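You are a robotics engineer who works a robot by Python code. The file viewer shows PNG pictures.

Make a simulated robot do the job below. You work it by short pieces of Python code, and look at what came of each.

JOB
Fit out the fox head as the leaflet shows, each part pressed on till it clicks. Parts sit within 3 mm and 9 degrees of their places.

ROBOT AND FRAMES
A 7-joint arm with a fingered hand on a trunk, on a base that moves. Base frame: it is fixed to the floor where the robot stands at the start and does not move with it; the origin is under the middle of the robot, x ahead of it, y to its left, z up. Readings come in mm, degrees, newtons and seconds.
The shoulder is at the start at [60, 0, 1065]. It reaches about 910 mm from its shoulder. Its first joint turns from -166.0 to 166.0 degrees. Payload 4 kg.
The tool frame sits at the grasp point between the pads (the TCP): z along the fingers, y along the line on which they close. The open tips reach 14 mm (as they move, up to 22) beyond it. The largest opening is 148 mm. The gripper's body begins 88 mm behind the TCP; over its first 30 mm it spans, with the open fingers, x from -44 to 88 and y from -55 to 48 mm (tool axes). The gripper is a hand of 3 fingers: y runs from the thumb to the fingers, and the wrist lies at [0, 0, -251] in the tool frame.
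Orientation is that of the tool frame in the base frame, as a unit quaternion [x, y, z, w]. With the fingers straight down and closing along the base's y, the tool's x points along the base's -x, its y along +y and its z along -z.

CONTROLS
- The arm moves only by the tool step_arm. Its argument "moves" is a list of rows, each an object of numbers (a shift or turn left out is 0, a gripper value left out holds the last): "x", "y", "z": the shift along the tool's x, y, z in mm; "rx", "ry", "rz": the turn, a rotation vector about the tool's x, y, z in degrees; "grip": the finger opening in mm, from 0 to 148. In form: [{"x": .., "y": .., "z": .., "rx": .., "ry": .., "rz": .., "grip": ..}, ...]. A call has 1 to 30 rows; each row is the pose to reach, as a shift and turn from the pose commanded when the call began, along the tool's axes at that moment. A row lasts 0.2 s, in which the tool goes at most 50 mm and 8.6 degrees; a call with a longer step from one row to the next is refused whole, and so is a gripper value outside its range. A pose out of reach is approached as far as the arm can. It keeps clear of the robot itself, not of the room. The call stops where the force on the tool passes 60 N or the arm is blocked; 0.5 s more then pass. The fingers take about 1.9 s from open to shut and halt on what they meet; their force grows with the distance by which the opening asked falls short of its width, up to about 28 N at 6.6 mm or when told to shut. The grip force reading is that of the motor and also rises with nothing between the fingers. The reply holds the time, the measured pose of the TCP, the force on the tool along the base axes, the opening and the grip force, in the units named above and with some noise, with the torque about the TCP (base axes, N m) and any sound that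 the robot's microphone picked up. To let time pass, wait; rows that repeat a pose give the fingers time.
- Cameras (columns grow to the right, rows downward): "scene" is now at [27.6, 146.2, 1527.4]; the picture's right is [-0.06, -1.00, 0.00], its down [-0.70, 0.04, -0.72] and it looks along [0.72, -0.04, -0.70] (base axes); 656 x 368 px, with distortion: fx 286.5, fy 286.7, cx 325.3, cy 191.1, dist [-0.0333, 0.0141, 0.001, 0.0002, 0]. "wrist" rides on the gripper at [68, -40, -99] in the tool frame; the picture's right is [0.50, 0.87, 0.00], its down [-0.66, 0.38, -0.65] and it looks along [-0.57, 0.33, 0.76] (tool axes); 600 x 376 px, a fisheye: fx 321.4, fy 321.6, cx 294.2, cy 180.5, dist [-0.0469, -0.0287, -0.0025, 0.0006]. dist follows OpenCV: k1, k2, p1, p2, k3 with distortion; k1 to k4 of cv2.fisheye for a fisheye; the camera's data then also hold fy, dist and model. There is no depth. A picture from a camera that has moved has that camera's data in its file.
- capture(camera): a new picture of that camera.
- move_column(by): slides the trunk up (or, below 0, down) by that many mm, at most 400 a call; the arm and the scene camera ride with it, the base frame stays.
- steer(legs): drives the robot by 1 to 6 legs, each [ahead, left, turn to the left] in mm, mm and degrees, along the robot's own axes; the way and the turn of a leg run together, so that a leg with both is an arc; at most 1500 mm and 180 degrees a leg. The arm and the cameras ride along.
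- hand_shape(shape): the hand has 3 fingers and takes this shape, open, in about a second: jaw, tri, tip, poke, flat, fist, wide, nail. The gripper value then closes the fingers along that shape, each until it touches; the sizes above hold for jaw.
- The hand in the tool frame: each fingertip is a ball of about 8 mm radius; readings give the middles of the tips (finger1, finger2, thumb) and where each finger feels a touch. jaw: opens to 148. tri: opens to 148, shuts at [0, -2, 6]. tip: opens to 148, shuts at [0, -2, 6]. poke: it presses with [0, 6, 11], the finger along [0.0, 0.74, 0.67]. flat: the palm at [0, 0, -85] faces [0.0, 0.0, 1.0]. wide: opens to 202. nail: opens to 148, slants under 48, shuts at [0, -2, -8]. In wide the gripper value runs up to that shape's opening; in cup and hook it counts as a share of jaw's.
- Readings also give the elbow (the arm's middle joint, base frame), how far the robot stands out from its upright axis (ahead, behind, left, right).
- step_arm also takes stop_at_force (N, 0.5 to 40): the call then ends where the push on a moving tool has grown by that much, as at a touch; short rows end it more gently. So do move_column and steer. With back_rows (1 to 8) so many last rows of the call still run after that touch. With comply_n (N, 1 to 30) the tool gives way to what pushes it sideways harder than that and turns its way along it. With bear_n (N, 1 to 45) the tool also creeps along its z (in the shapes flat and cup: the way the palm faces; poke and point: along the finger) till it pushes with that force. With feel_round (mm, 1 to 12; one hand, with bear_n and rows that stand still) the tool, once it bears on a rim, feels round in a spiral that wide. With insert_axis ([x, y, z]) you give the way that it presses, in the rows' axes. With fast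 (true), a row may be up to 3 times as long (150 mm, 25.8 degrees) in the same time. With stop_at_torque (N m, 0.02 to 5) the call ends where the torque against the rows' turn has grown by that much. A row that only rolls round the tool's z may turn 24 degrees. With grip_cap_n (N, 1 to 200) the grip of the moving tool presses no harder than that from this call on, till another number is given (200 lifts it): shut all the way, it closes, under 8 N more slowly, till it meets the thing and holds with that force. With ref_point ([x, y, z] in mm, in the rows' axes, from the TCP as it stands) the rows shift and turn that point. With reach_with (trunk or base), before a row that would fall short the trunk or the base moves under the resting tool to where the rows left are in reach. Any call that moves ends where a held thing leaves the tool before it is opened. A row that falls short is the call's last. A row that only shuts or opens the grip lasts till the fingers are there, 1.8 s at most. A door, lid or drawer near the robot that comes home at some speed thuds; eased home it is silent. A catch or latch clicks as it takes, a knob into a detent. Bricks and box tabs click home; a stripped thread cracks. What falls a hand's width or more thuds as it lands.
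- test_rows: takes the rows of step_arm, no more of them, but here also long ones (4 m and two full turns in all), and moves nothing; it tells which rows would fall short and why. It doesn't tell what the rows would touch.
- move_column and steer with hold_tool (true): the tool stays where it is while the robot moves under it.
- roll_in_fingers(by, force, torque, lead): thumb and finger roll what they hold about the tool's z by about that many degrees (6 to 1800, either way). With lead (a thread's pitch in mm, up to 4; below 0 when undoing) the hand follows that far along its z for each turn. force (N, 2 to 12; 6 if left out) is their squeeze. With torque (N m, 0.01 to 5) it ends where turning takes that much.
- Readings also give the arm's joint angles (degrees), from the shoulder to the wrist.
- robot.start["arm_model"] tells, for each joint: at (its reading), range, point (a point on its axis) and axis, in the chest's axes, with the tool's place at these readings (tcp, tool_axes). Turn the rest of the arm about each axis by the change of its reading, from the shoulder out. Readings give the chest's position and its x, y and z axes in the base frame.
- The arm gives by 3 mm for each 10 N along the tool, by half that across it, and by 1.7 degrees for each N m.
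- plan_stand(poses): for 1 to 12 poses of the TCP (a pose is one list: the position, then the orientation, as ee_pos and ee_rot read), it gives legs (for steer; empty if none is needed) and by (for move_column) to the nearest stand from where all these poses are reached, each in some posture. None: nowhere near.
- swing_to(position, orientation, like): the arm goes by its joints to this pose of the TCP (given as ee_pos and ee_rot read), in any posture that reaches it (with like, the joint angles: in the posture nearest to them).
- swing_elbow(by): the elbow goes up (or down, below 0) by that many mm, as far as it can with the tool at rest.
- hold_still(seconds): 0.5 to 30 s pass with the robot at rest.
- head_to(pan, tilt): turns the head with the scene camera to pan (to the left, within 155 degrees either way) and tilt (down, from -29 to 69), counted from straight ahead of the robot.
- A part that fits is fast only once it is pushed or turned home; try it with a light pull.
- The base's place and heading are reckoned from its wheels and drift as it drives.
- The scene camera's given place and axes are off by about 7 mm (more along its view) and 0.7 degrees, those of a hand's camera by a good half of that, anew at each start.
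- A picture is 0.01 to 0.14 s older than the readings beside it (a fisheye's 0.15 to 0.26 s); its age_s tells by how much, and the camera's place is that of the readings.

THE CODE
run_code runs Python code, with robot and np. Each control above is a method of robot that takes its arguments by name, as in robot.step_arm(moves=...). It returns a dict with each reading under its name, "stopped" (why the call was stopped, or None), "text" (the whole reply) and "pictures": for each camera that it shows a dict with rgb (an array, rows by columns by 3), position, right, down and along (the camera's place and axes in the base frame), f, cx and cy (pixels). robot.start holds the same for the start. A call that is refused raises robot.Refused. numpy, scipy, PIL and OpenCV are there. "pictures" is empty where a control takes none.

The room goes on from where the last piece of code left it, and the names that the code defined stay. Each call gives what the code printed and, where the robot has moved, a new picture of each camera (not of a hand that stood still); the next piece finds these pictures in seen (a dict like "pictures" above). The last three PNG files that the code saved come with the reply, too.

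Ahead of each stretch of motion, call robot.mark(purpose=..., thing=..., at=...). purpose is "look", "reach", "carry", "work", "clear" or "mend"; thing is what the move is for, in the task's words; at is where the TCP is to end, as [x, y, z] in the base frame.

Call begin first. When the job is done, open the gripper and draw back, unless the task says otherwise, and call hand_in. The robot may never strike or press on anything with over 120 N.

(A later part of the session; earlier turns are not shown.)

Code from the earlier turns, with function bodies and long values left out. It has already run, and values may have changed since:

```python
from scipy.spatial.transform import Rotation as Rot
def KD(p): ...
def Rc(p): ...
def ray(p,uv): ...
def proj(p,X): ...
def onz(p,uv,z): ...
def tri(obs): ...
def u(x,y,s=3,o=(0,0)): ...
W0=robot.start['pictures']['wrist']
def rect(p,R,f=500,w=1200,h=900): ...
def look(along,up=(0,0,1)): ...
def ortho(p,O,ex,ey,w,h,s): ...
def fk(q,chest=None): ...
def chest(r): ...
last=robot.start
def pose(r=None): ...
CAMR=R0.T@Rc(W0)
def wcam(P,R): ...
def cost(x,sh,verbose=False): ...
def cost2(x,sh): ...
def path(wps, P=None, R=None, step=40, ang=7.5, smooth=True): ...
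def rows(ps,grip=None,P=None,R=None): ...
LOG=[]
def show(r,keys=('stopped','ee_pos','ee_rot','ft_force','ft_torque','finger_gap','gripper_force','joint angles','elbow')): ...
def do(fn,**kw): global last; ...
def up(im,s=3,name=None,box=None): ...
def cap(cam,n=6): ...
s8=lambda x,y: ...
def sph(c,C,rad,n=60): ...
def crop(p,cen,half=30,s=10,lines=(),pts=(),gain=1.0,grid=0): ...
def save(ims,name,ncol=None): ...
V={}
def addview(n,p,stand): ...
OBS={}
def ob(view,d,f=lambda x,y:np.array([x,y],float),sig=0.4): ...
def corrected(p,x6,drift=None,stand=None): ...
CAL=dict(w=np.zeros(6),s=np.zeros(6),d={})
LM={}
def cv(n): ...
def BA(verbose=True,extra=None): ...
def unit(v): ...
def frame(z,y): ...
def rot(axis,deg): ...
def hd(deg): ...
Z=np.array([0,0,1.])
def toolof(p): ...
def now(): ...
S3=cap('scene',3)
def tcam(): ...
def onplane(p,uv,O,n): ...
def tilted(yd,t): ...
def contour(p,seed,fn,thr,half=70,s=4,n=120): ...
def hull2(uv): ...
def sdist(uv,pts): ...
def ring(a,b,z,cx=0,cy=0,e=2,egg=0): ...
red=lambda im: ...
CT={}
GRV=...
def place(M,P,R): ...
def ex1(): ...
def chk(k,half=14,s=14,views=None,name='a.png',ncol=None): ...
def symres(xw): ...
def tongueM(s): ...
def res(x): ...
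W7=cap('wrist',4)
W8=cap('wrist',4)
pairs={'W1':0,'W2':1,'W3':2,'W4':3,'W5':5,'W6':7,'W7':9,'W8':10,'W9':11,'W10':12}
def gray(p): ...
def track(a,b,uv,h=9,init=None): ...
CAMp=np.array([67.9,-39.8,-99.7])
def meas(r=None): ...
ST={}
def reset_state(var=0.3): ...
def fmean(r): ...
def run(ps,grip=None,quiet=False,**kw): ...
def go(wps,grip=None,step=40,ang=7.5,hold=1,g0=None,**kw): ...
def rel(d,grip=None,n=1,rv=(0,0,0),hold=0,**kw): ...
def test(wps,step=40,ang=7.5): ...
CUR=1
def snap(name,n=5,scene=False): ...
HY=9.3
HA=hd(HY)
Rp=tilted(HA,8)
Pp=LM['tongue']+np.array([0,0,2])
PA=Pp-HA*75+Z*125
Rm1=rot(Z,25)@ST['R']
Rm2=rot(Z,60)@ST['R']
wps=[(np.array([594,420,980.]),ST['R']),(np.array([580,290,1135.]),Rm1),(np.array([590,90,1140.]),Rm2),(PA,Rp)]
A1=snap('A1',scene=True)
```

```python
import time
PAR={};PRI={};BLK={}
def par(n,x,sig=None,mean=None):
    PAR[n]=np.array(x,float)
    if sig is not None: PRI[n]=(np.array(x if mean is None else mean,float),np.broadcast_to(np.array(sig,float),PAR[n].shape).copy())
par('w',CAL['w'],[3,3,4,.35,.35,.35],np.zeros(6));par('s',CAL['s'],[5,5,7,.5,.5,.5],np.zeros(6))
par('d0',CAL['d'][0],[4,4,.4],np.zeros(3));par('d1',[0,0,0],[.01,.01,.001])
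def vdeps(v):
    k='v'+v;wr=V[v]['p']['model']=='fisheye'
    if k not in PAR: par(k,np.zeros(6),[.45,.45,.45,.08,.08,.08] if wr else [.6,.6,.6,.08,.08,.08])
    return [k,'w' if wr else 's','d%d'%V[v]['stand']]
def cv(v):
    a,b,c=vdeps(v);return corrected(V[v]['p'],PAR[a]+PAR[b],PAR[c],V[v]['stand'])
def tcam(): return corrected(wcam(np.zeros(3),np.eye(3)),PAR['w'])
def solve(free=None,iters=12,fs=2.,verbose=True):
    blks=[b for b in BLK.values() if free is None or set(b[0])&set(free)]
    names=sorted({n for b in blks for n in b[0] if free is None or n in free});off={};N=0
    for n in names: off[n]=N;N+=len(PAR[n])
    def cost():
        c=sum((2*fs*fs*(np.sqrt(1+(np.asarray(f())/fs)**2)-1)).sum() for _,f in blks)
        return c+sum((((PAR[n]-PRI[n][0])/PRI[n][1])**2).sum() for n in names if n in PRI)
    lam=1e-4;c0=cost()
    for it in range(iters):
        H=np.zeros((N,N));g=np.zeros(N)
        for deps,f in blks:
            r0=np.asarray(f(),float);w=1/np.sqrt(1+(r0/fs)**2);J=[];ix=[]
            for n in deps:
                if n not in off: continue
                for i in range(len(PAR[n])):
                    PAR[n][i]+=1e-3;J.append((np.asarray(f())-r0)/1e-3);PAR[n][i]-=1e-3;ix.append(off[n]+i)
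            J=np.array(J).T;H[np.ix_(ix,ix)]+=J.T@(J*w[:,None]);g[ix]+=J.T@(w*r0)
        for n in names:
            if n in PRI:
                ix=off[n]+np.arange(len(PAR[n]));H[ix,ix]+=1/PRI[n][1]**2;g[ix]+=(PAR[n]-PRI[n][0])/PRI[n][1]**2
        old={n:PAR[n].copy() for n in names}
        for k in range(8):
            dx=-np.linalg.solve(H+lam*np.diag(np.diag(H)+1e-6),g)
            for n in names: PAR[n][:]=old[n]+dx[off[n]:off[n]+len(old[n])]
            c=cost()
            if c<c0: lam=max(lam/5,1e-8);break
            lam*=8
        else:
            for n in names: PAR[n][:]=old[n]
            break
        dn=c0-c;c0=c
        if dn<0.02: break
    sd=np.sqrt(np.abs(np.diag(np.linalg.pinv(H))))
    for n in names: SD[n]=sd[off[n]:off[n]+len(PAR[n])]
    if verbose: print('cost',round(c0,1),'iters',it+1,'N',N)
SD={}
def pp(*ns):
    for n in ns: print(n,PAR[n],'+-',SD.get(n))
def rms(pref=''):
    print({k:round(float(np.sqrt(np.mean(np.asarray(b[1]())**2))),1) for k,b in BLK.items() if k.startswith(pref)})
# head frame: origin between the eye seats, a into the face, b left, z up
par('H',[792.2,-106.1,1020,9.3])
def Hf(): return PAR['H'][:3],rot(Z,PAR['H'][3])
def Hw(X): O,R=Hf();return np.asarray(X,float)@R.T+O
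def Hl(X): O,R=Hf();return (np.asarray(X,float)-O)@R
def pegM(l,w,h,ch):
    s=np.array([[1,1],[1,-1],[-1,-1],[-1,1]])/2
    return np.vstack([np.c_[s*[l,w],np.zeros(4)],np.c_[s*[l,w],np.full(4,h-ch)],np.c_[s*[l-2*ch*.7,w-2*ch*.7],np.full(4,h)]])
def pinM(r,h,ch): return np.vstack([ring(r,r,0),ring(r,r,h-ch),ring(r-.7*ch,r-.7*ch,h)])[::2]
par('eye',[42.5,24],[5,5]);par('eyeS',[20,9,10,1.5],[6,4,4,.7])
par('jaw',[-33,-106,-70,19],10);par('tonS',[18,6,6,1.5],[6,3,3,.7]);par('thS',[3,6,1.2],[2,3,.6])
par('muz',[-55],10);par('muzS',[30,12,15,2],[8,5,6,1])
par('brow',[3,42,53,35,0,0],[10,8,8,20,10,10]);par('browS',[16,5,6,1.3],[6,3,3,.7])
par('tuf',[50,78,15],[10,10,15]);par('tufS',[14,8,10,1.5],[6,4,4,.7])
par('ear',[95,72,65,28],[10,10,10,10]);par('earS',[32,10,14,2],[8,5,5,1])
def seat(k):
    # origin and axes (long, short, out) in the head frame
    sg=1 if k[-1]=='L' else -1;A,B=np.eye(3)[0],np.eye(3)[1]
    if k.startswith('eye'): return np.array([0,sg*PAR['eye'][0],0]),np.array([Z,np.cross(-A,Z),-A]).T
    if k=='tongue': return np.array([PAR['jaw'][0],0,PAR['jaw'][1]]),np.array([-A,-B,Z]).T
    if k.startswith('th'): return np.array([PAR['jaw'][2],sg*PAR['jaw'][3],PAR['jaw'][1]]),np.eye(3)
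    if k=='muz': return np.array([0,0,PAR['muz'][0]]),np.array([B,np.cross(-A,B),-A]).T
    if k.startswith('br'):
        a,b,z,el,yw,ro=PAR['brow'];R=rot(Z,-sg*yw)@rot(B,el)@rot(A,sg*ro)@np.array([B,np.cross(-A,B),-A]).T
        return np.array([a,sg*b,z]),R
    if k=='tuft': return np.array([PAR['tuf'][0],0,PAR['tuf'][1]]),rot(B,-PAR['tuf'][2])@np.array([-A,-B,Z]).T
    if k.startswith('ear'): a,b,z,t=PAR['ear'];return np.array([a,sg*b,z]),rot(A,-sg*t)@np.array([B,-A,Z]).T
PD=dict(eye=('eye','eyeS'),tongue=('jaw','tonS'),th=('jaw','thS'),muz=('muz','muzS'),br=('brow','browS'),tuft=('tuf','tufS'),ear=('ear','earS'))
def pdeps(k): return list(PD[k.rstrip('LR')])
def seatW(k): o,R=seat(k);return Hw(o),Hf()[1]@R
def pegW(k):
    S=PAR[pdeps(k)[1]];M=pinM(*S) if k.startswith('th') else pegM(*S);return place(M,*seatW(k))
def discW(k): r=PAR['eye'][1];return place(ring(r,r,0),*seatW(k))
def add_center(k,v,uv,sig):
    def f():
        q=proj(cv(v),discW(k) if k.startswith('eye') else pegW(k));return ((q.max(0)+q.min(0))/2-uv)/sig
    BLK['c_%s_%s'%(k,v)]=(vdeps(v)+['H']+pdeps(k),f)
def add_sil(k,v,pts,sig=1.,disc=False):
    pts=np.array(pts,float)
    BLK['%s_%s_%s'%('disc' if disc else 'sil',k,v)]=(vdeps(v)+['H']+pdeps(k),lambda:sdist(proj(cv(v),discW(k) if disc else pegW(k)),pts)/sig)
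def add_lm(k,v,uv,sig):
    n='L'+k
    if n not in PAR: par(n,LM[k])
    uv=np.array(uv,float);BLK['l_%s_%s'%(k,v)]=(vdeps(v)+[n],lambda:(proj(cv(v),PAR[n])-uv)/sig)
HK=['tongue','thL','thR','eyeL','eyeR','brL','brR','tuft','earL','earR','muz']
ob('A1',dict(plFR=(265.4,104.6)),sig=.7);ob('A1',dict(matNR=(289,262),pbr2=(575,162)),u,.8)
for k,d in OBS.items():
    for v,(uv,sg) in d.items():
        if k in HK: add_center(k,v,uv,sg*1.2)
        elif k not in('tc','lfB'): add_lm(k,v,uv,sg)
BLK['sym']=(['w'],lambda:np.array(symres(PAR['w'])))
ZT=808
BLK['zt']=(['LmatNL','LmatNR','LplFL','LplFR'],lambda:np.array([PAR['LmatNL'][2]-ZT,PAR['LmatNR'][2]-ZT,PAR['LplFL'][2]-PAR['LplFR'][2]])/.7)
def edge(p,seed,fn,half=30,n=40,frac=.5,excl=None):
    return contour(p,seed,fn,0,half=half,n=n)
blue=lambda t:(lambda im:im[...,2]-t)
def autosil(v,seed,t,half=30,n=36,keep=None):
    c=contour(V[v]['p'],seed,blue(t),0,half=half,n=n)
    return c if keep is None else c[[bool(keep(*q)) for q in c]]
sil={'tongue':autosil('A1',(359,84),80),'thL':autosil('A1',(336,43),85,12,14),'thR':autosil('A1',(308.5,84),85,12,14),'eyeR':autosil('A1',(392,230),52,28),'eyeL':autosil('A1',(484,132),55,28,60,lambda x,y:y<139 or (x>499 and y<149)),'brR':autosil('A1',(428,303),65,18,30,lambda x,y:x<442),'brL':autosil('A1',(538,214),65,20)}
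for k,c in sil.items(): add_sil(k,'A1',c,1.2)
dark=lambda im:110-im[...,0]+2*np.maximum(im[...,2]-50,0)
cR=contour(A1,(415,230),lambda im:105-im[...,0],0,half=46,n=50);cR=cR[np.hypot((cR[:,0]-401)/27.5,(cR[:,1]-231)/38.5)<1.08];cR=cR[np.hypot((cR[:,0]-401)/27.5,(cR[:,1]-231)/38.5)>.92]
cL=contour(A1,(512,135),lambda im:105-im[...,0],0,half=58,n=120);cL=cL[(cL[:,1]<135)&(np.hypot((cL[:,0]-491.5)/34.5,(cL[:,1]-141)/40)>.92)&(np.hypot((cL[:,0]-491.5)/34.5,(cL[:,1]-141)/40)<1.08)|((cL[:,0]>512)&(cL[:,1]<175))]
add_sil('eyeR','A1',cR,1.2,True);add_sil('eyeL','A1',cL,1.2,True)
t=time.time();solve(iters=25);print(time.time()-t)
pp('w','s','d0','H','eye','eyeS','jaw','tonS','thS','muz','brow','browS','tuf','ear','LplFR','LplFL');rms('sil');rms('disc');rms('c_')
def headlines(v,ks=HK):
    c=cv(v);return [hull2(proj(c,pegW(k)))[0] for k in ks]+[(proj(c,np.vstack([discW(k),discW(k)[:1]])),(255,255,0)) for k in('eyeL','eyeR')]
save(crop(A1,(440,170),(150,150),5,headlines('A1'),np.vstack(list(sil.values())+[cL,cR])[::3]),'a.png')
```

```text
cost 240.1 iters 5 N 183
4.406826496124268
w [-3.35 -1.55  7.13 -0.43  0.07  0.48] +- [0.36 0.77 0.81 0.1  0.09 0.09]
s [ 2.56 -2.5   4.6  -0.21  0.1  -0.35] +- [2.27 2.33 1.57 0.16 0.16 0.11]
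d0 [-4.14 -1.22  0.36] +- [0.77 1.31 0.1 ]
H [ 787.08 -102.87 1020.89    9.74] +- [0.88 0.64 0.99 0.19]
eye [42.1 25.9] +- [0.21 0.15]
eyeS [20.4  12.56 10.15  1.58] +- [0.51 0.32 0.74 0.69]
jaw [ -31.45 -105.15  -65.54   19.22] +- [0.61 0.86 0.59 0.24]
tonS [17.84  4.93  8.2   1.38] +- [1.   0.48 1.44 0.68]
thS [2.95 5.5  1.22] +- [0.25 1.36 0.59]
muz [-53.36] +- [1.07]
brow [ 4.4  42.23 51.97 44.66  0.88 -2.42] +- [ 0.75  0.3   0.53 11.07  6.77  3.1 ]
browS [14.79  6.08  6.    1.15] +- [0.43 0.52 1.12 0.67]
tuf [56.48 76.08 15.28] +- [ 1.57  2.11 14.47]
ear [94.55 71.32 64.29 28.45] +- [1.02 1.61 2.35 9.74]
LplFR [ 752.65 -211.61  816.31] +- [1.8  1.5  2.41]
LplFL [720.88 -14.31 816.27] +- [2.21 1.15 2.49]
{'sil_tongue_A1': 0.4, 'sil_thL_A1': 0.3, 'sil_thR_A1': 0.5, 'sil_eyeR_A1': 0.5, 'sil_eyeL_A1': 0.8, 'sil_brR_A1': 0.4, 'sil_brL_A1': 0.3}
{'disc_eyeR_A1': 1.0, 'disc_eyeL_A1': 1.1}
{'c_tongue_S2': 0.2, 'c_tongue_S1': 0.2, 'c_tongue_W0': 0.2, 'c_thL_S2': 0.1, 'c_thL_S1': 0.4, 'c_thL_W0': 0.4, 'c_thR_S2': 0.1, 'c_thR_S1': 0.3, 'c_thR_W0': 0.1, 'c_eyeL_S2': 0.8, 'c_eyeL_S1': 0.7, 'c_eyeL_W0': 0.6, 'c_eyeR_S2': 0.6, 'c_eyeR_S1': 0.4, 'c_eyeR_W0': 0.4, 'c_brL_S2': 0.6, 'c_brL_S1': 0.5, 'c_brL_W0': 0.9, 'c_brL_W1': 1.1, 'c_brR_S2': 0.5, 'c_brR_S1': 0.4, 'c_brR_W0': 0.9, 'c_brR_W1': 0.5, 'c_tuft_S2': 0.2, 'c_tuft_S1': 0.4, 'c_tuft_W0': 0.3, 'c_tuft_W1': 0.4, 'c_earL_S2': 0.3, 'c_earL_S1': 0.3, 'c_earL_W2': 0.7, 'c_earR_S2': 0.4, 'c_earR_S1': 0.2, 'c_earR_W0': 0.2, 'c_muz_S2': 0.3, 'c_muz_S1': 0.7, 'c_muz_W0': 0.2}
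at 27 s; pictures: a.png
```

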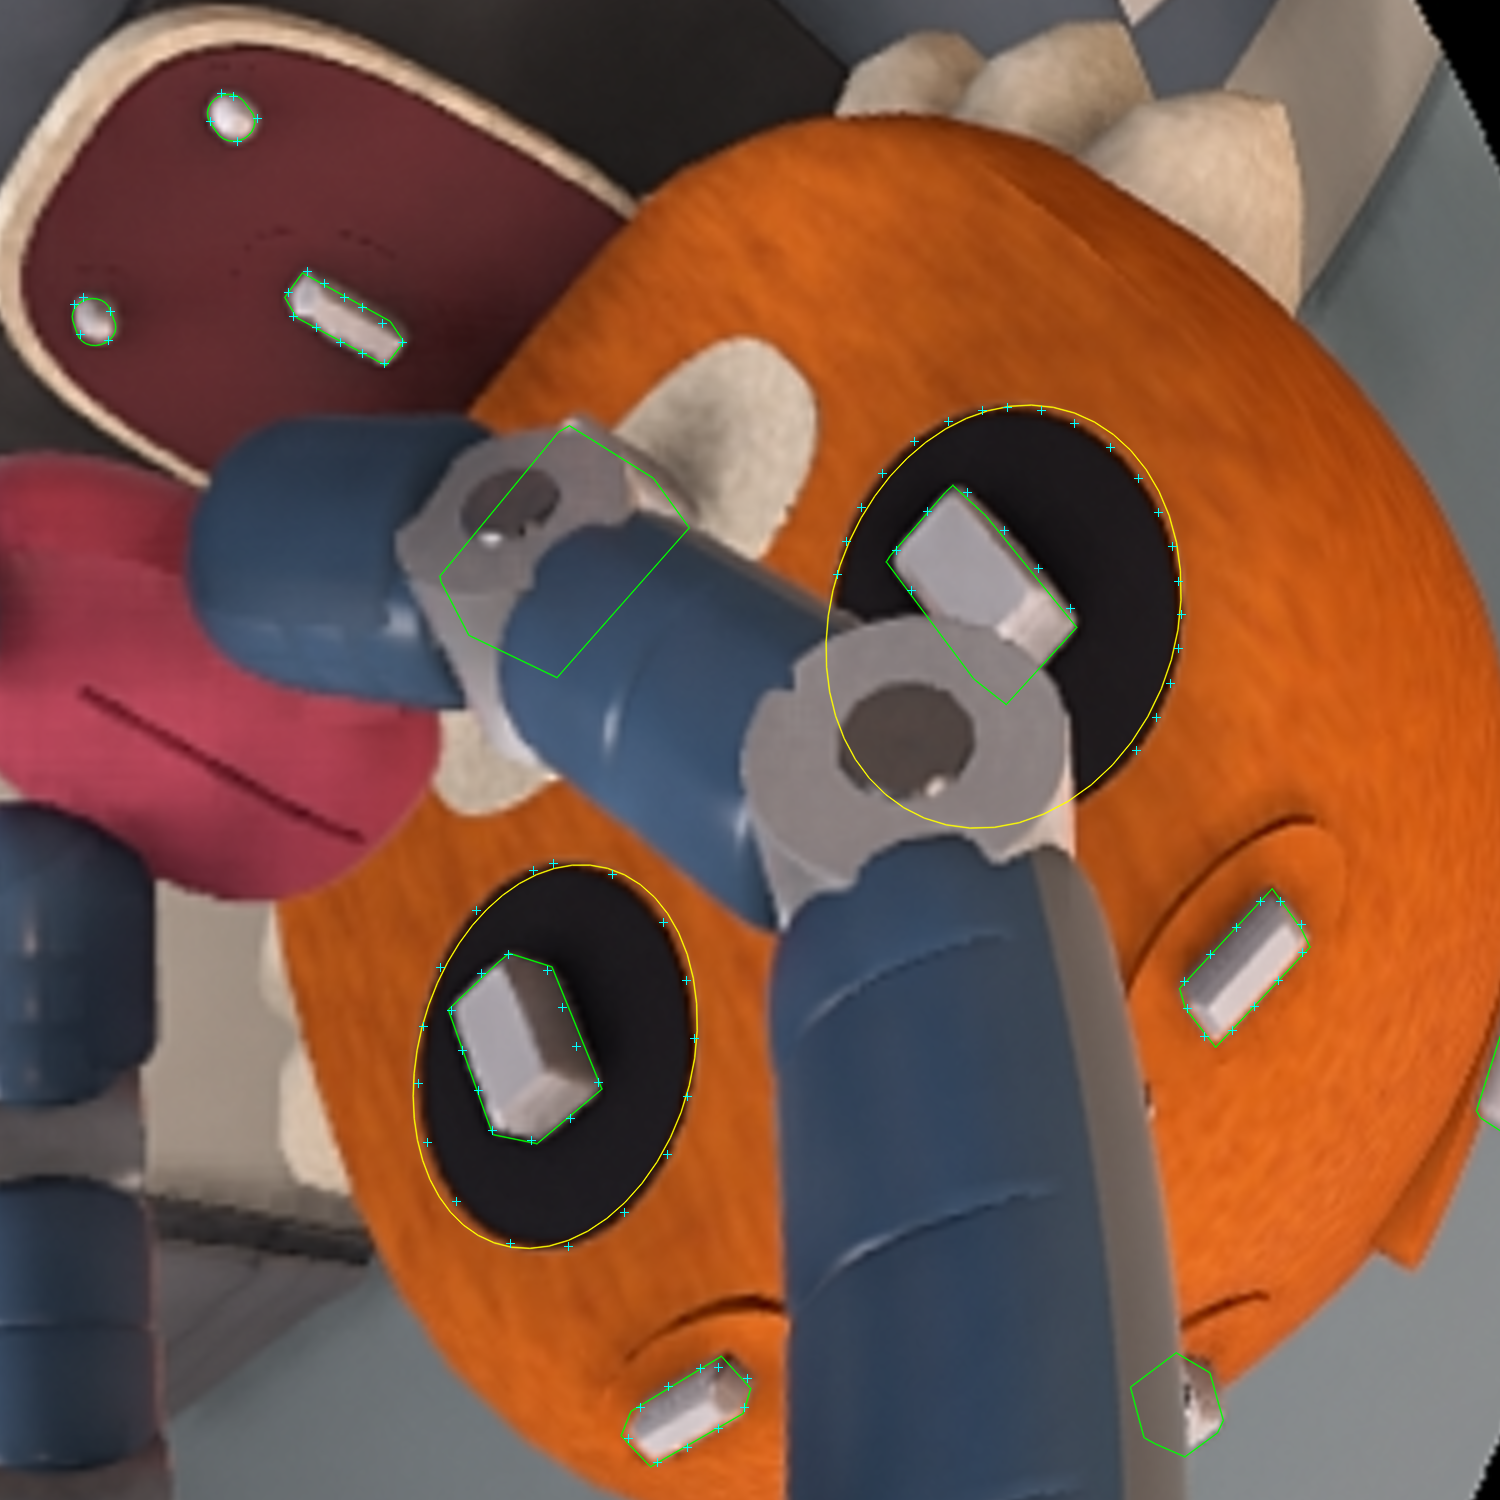

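```python
par('disc',[25.5,26.5,0],[4,4,8])
def discW(k):
    r=PAR['disc'];sg=1 if k[-1]=='L' else -1
    return place(ring(r[1],r[0],0)@rot(Z,sg*r[2]).T,*seatW(k))
for k,b in BLK.items():
    if (k.startswith('disc') or k.startswith('c_eye')) and 'disc' not in b[0]: b[0].append('disc')
def pose6(x): return x[:3],Rot.from_rotvec(np.radians(x[3:6])).as_matrix()
par('tgM',[23,15, 5,0,24,15.5, 12,-2,20,14, 14,-3,14,8, 2.4],[3,3, 2,1.5,3,3, 3,3,3,3, 3,3,4,3,.4])
par('tgG',[8,-20,13,13],4)
def tongueM():
    s=PAR['tgM'];return np.vstack([ring(s[0],s[1],0,0,0,s[14])]+[ring(s[i+2],s[i+3],s[i],s[i+1],0,s[14]) for i in(2,6,10)])
def grooveM(): g=PAR['tgG'];return np.array([[g[0],0,g[2]],[g[1],0,g[3]]])
def pdist(poly,pts):
    a=poly[:-1];d=poly[1:]-a;w=pts[:,None,:]-a[None];t=np.clip((w*d).sum(-1)/(d*d).sum(-1),0,1)
    e=w-t[...,None]*d;D=np.linalg.norm(e,axis=-1);i=D.argmin(1);j=np.arange(len(pts))
    return D[j,i]*np.sign(d[i,0]*w[j,i,1]-d[i,1]*w[j,i,0])
def tablepose(n): x=PAR[n];return np.array([x[0],x[1],ZT]),rot(Z,x[2])
par('tg0',[595.5,419.5,84]);par('tg1',[595,415,84])
def add_tongue(v,posef,pn,c,g=None,cr=None,sig=1.,camf=None,deps=None):
    camf=camf or (lambda:cv(v));deps=(deps if deps is not None else vdeps(v))+[pn,'tgM','tgG']
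    def f():
        cam=camf();X=place(tongueM(),*posef());uv=proj(cam,X);o=[(sdist(uv,c)-.4)/sig]
        if g is not None: o.append((proj(cam,place(grooveM(),*posef()))-g).ravel()/.5/sig)
        if cr is not None: o.append(pdist(uv[96:144],np.array(cr,float))/.8)
        return np.concatenate(o)
    BLK['tg_'+v]=(deps,f)
CR={'W3':[(295,48.7),(305,49),(320,55),(330,61)],'W4':[(287,84.5),(297,82.7),(310,85),(330,91.5),(340,97)],'W5':[u(878,388),u(920,386),u(990,400),u(1050,416),u(1085,437)]}
for v in('W3','W4','W5'): add_tongue(v,lambda:tablepose('tg0'),'tg0',CT[v][::2],GRV[v],CR[v])
CT['S3']=contour(S3,(266,265),red,.16,half=16,n=30);CT['S3']=CT['S3'][(CT['S3'][:,0]>269)|(CT['S3'][:,1]<265)]
add_tongue('S3',lambda:tablepose('tg0'),'tg0',CT['S3'],None,None,.7)
CT['W0']=contour(W0,(281,165),red,.16,half=16,n=24);add_tongue('W0',lambda:tablepose('tg0'),'tg0',CT['W0'],None,None,.8)
def freeedge(p,c):
    # keep outline points that do not border on a finger
    cen=c.mean(0);o=c+(c-cen)/np.linalg.norm(c-cen,axis=1)[:,None]*2.5
    return c
c=contour(W7,(320,160),red,.10,half=75,n=70);c=c[~((c[:,0]>343)&(c[:,1]<160))&~((c[:,0]<328)&(c[:,0]>285)&(c[:,1]>183))];CT['W7']=c
add_tongue('W7',lambda:tablepose('tg1'),'tg1',c,None,None)
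solve(iters=20);pp('w','H','jaw','disc','tgM','tgG','tg0','tg1');rms('tg');rms('disc')
def tglines(cam,P,R):
    X=place(tongueM(),P,R);uv=proj(cam,X);return [hull2(uv)[0]]+[(uv[i*48:i*48+48],(255,255,0)) for i in(0,2)]+[(proj(cam,place(grooveM(),P,R)),(0,255,255))]
save([crop(V[v]['p'],CT[v].mean(0),*((66,4.5) if v not in('W0','S3') else (15,20)),tglines(cv(v),*tablepose('tg1' if v=='W7' else 'tg0')),CT[v],1.3) for v in CT],'a.png',3)
```

```text
cost 250.3 iters 5 N 223
w [-3.41 -1.88  9.15 -0.23  0.02  0.36] +- [0.35 0.68 0.71 0.09 0.09 0.08]
H [ 788.23 -103.15 1017.79    9.46] +- [0.87 0.61 0.88 0.19]
jaw [ -32.95 -103.83  -67.16   19.12] +- [0.62 0.87 0.6  0.24]
disc [24.22 27.42 -2.21] +- [0.19 0.2  2.11]
tgM [25.05 14.33  5.66 -0.57 25.03 15.73 12.68 -0.41 20.57 14.07 14.   -3.   14.    8.    2.35] +- [0.45 0.24 0.6  0.45 0.34 0.26 0.44 0.46 0.26 0.14 3.   3.   4.   3.   0.06]
tgG [  9.14 -18.41  13.95  13.55] +- [0.49 0.56 0.48 0.7 ]
tg0 [596.95 419.5   83.68] +- [0.53 0.59 0.59]
tg1 [594.63 413.86  82.32] +- [0.77 0.73 0.98]
{'tg_W3': 0.6, 'tg_W4': 0.7, 'tg_W5': 1.0, 'tg_S3': 0.4, 'tg_W0': 0.7, 'tg_W7': 0.8}
{'disc_eyeR_A1': 0.2, 'disc_eyeL_A1': 0.2}
at 27 s; pictures: a.png
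```

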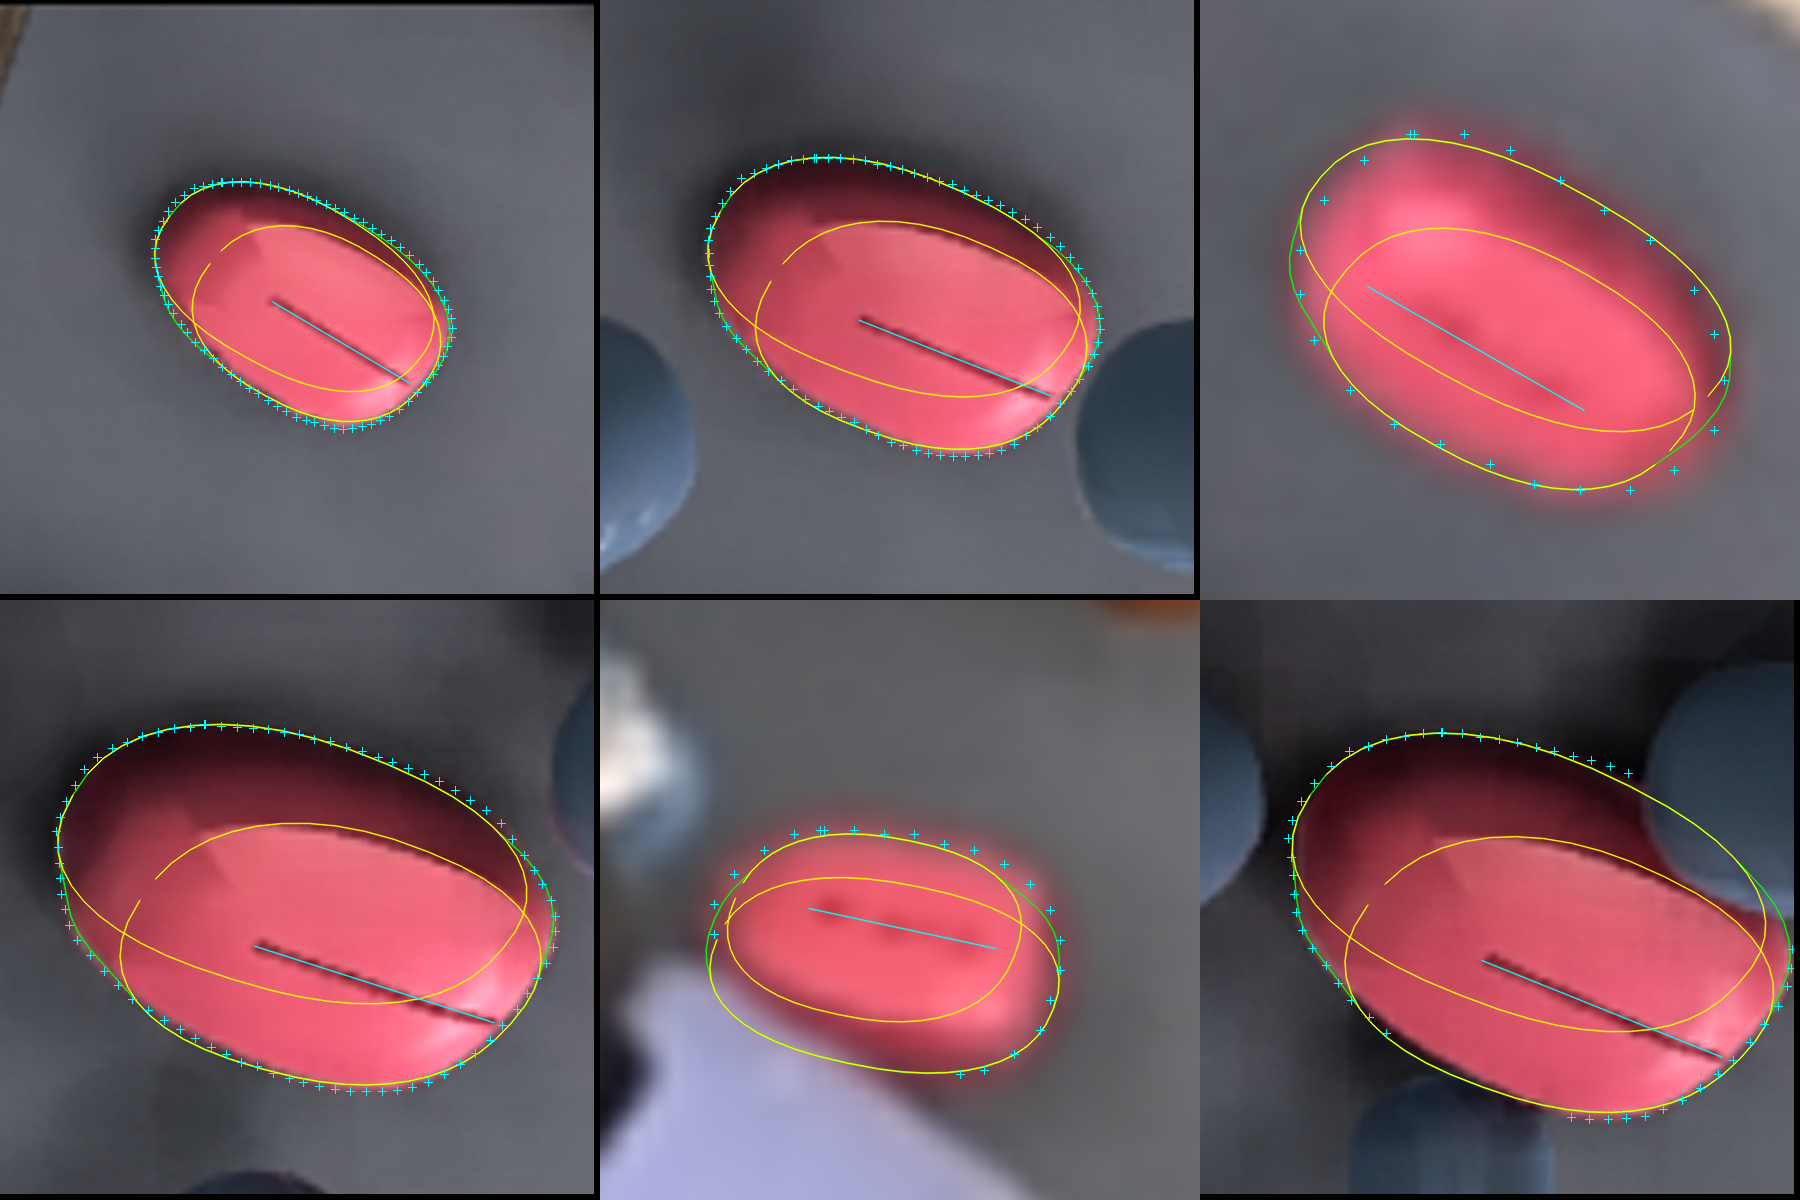

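```python
par('tgM',np.r_[PAR['tgM'],-.05],np.r_[PRI['tgM'][1],.1],np.r_[PRI['tgM'][0],0])
def tongueM():
    s=PAR['tgM'];return np.vstack([ring(s[0],s[1],0,0,0,s[14],s[15])]+[ring(s[i+2],s[i+3],s[i],s[i+1],0,s[14],s[15]) for i in(2,6,10)])
# part frame in the tool frame: x = -y_tool (tip at the thumb), z = -z_tool
RT0=frame([0,0,-1],[-1,0,0]);print(RT0)
def inhand(n,R0_=None):
    x=PAR[n];return x[:3],Rot.from_rotvec(np.radians(x[3:6])).as_matrix()@(RT0 if R0_ is None else R0_)
Pw,Rw=tablepose('tg1');P,R=W7['P'],W7['R'];print('at grasp',R.T@(Pw-P),np.degrees(Rot.from_matrix(R.T@Rw@RT0.T).as_rotvec()))
def tgcont(p):
    c=contour(p,(320,160),lambda im:np.minimum((im[...,0]-im[...,1])/(im.sum(-1)+30)-.10,(im[...,2]-im[...,1])/255+.0),0,half=75,n=140);return c
c=tgcont(A1)
keep=((c[:,1]<119)&(c[:,0]>280)&(c[:,0]<327))|((c[:,1]>168)&(c[:,1]<179)&(c[:,0]<296))|((c[:,1]>165)&(c[:,0]>324))
CT['A1']=c[keep]
par('hA1',[0,12,19,0,0,0],[3,4,3,15,5,8])
add_tongue('A1',lambda:inhand('hA1'),'hA1',CT['A1'],[(305.8,157.6),(362.6,187.7)],[(300,131.5),(312,131.8),(324,134)],camf=tcam,deps=['w'])
def toolw(v):
    # tool pose in the world as the fit has it
    c=cv(v);t=tcam();R=Rc(c)@Rc(t).T;return c['position']-R@t['position'],R
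def comp(a,b): return a[0]+a[1]@b[0],a[1]@b[1]
cs=np.array([(482,193.2),(485.5,193.3),(488,195.3),(490.3,199),(491.5,203),(480,206),(482,209),(485,210.8),(479.3,203.8)])
BLK['tg_SA1']=(vdeps('SA1')+vdeps('A1')[:2]+['hA1'],lambda:sdist(proj(cv('SA1'),place(tongueM(),*comp(toolw('A1'),inhand('hA1')))),cs)/.7)
solve(iters=20);pp('w','H','jaw','tgM','tgG','hA1');rms('tg')
save([crop(A1,(320,155),70,6,tglines(tcam(),*inhand('hA1')),CT['A1'],1.2),crop(V['SA1']['p'],(486,202),21,20,tglines(cv('SA1'),*comp(toolw('A1'),inhand('hA1'))),cs)],'a.png')
```

```text
[[-0. -1.  0.]
 [-1.  0.  0.]
 [-0.  0. -1.]]
at grasp [-0.65 10.56 19.62] [5.78 0.1  1.29]
cost 194.9 iters 6 N 236
w [-3.35 -1.81  8.59 -0.27  0.04  0.39] +- [0.35 0.67 0.69 0.09 0.09 0.08]
H [ 788.12 -102.89 1018.36    9.47] +- [0.87 0.61 0.86 0.19]
jaw [ -32.86 -103.93  -67.06   19.13] +- [0.62 0.86 0.6  0.24]
tgM [23.44 14.52  8.47 -0.76 24.01 15.19 12.77 -0.94 21.41 13.69 14.   -3.   14.    8.    2.56 -0.16] +- [0.37 0.22 0.61 0.36 0.29 0.26 0.39 0.38 0.27 0.14 3.   3.   4.   3.   0.06 0.01]
tgG [  7.55 -21.18  14.17  12.87] +- [0.42 0.5  0.43 0.62]
hA1 [-0.79 10.33 22.7  -3.76  2.76  2.31] +- [0.6  0.62 0.62 1.04 0.96 0.97]
{'tg_W3': 0.4, 'tg_W4': 0.4, 'tg_W5': 0.4, 'tg_S3': 0.4, 'tg_W0': 0.5, 'tg_W7': 0.4, 'tg_A1': 0.5, 'tg_SA1': 1.0}
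at 27 s; pictures: a.png
```

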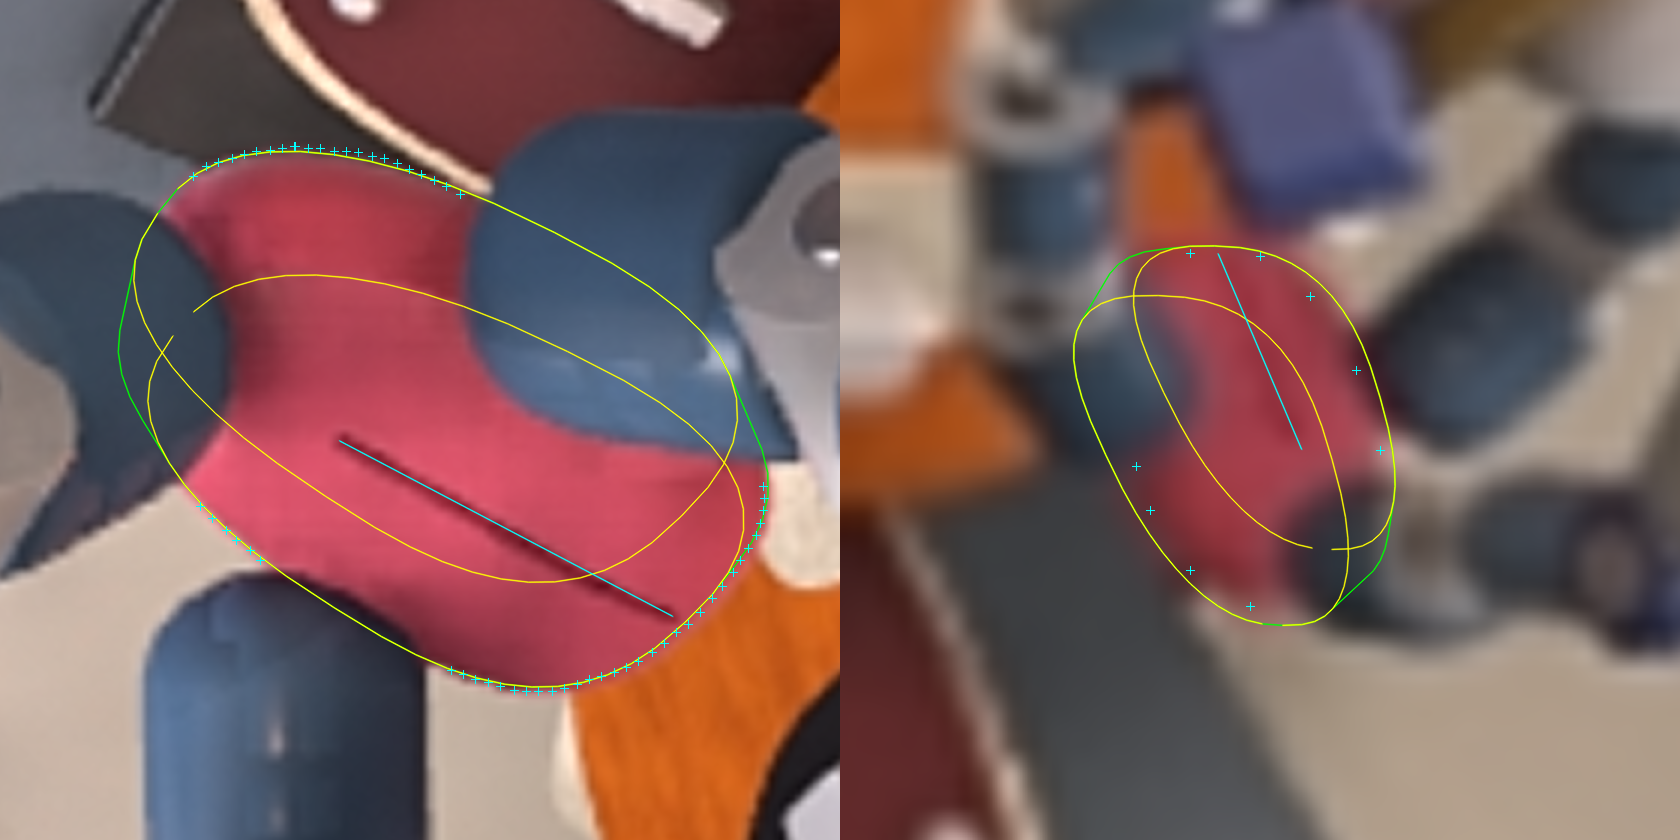

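```python
def tool_for(Pw,Rt,h): return Pw-Rt@h[0]
h=inhand('hA1');Ps,Rs=seatW('tongue');HA=Hf()[1][:,0];HB=Hf()[1][:,1]
# tool orientation: tongue straight in yaw and roll, hand leaning 6.5 deg
Rlev=Rs@h[1].T
print('level tool z',Rlev[:,2]@HA,Rlev[:,2]@HB)
lean0=np.degrees(np.arcsin(Rlev[:,2]@HA));Rp=rot(HB,-(6.5-lean0))@Rlev
print(Rp[:,2]@HA,Rp[:,2]@HB,Rp[:,1]@HB)
def predcam(P,R): return corrected(wcam(P,R),PAR['w'],PAR['d%d'%CUR],CUR)
ims=[]
for da,db,dz in((-25,0,62),(-18,-15,50),(-20,-22,38),(-15,0,80)):
    P=tool_for(Ps+HA*da+HB*db+Z*dz,Rp,h);c=predcam(P,Rp)
    ims.append(crop(A1,(330,130),(150,110),3,[hull2(proj(c,pegW(k)))[0] for k in('tongue','thL','thR','muz')]))
save(ims,'a.png',2)
```

```text
level tool z -0.06458006213098991 -0.049467044786146115
0.1129859070632438 -0.049467044786146115 0.03859690563769981
at 27 s; pictures: a.png
```

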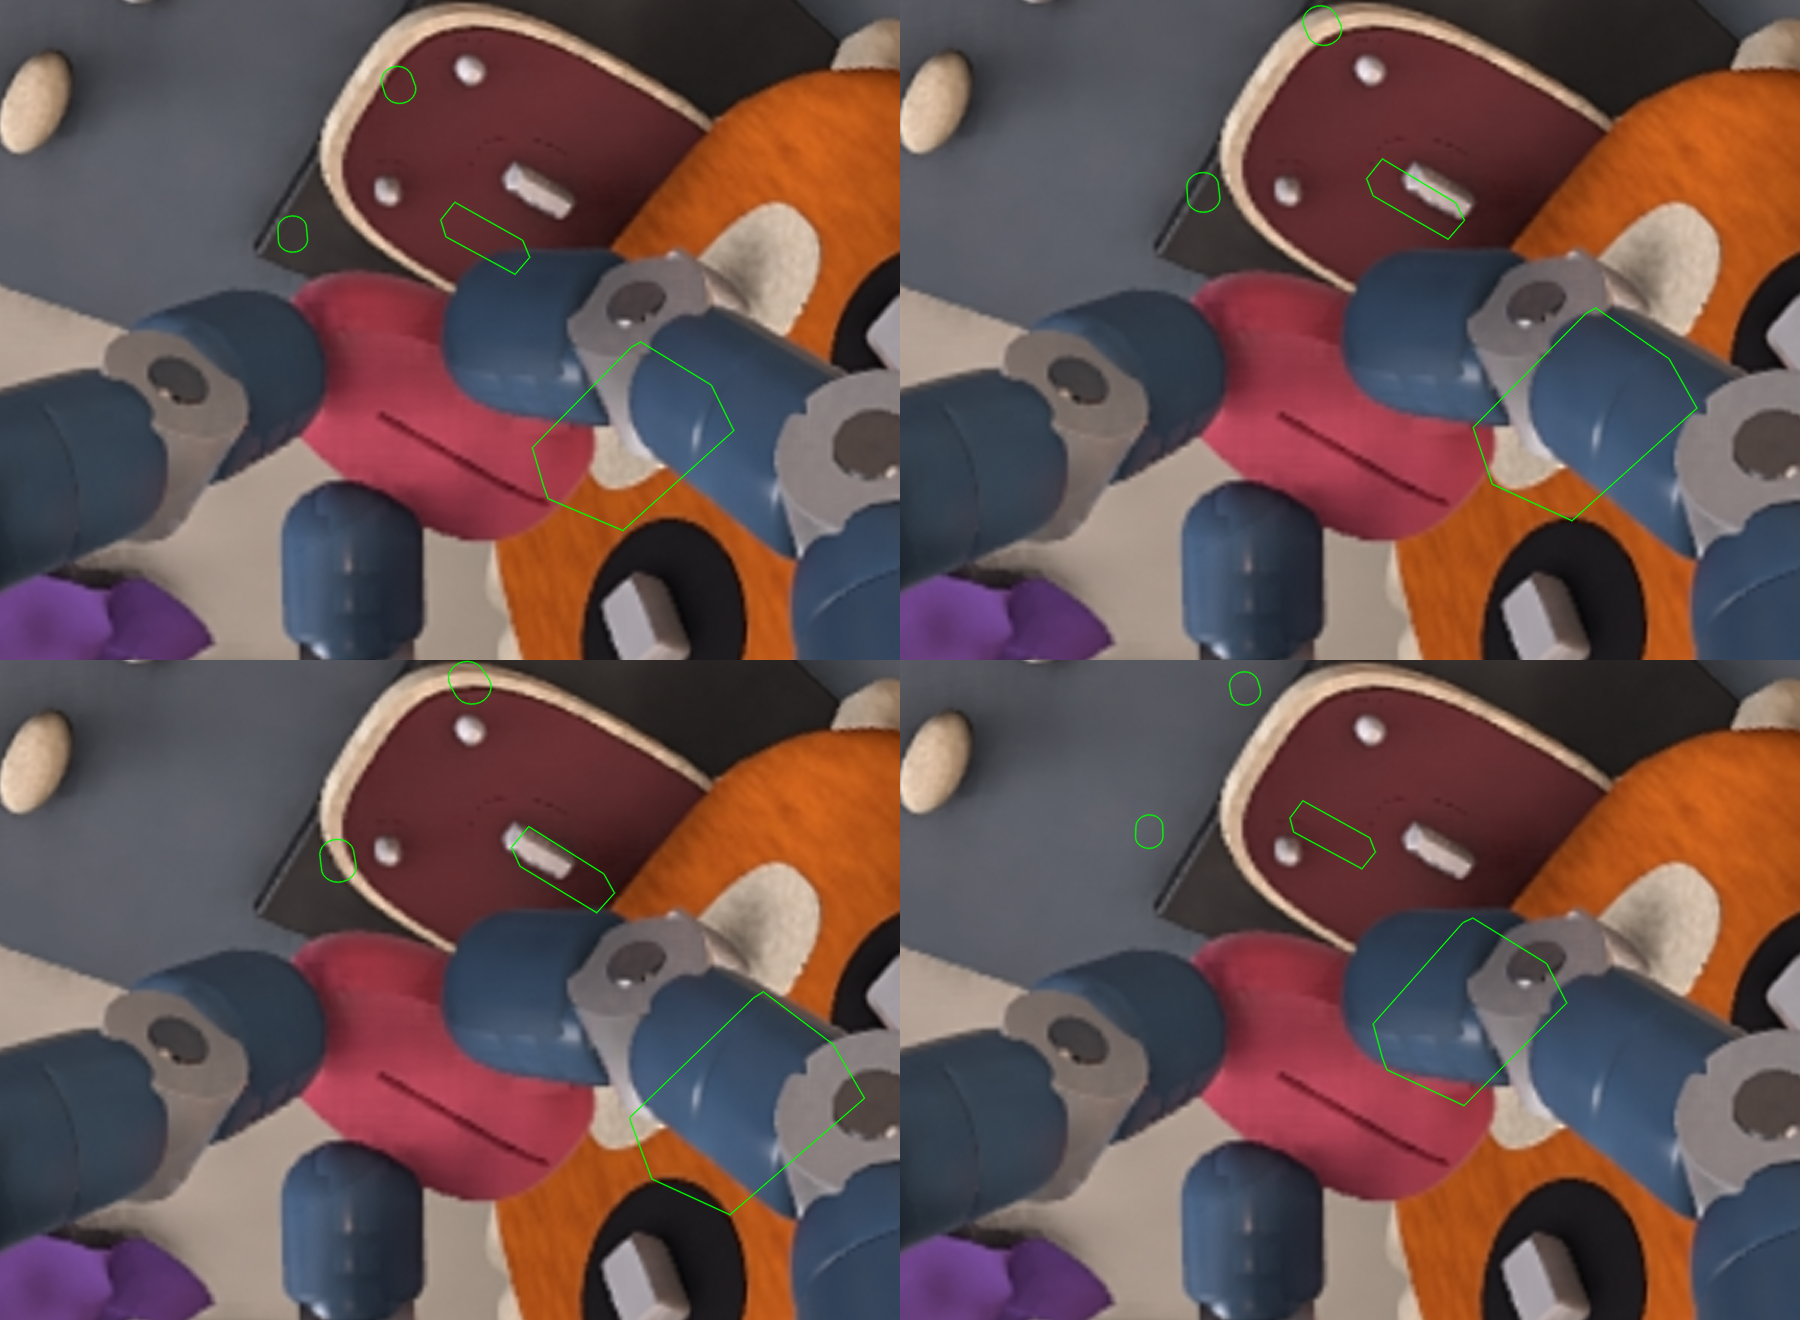

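```python
P=tool_for(Ps-HA*21-HB*17+Z*38,Rp,h)
r=go([(P-HA*8+Z*30,Rp),(P,Rp)],step=20,hold=2)
A2=snap('A2',scene=True)
save(crop(A2,(380,150),(200,150),4.5,headlines('A2')+tglines(tcam(),*h)),'a.png');save(crop(V['SA2']['p'],(470,190),60,10),'b.png')
```

```text
{'stopped': None, 'ee_pos': [727.0, -128.1, 971.6], 'ee_rot': [0.632, 0.772, 0.028, 0.057], 'ft_force': [-0.1, 0.1, -0.9], 'ft_torque': [0.01, -0.01, 0.02], 'finger_gap': 25.1, 'gripper_force': 5.2, 'joint angles': [-103.3, -51.5, -106.4, 89.4, -53.4, 71.1, 1.1], 'elbow': [374.3, -160.6, 1265.8]}
['mean force: [0.03, -0.05, -0.07]', 'touch: [[14.6, 9.9, 13.6], [-14.6, 10.9, 13.0], -]', "joints allow a turn about the tool's z of: [190.0, -180.0]"]
err [ 1.49  0.49 -2.84] [ 0.06 -0.09 -0.32] tips [[19.0, 7.6, 5.9], [-18.1, 7.7, 5.5], [-1.0, -16.0, 3.6]]
at 29 s; pictures: scene, wrist, a.png, b.png
```

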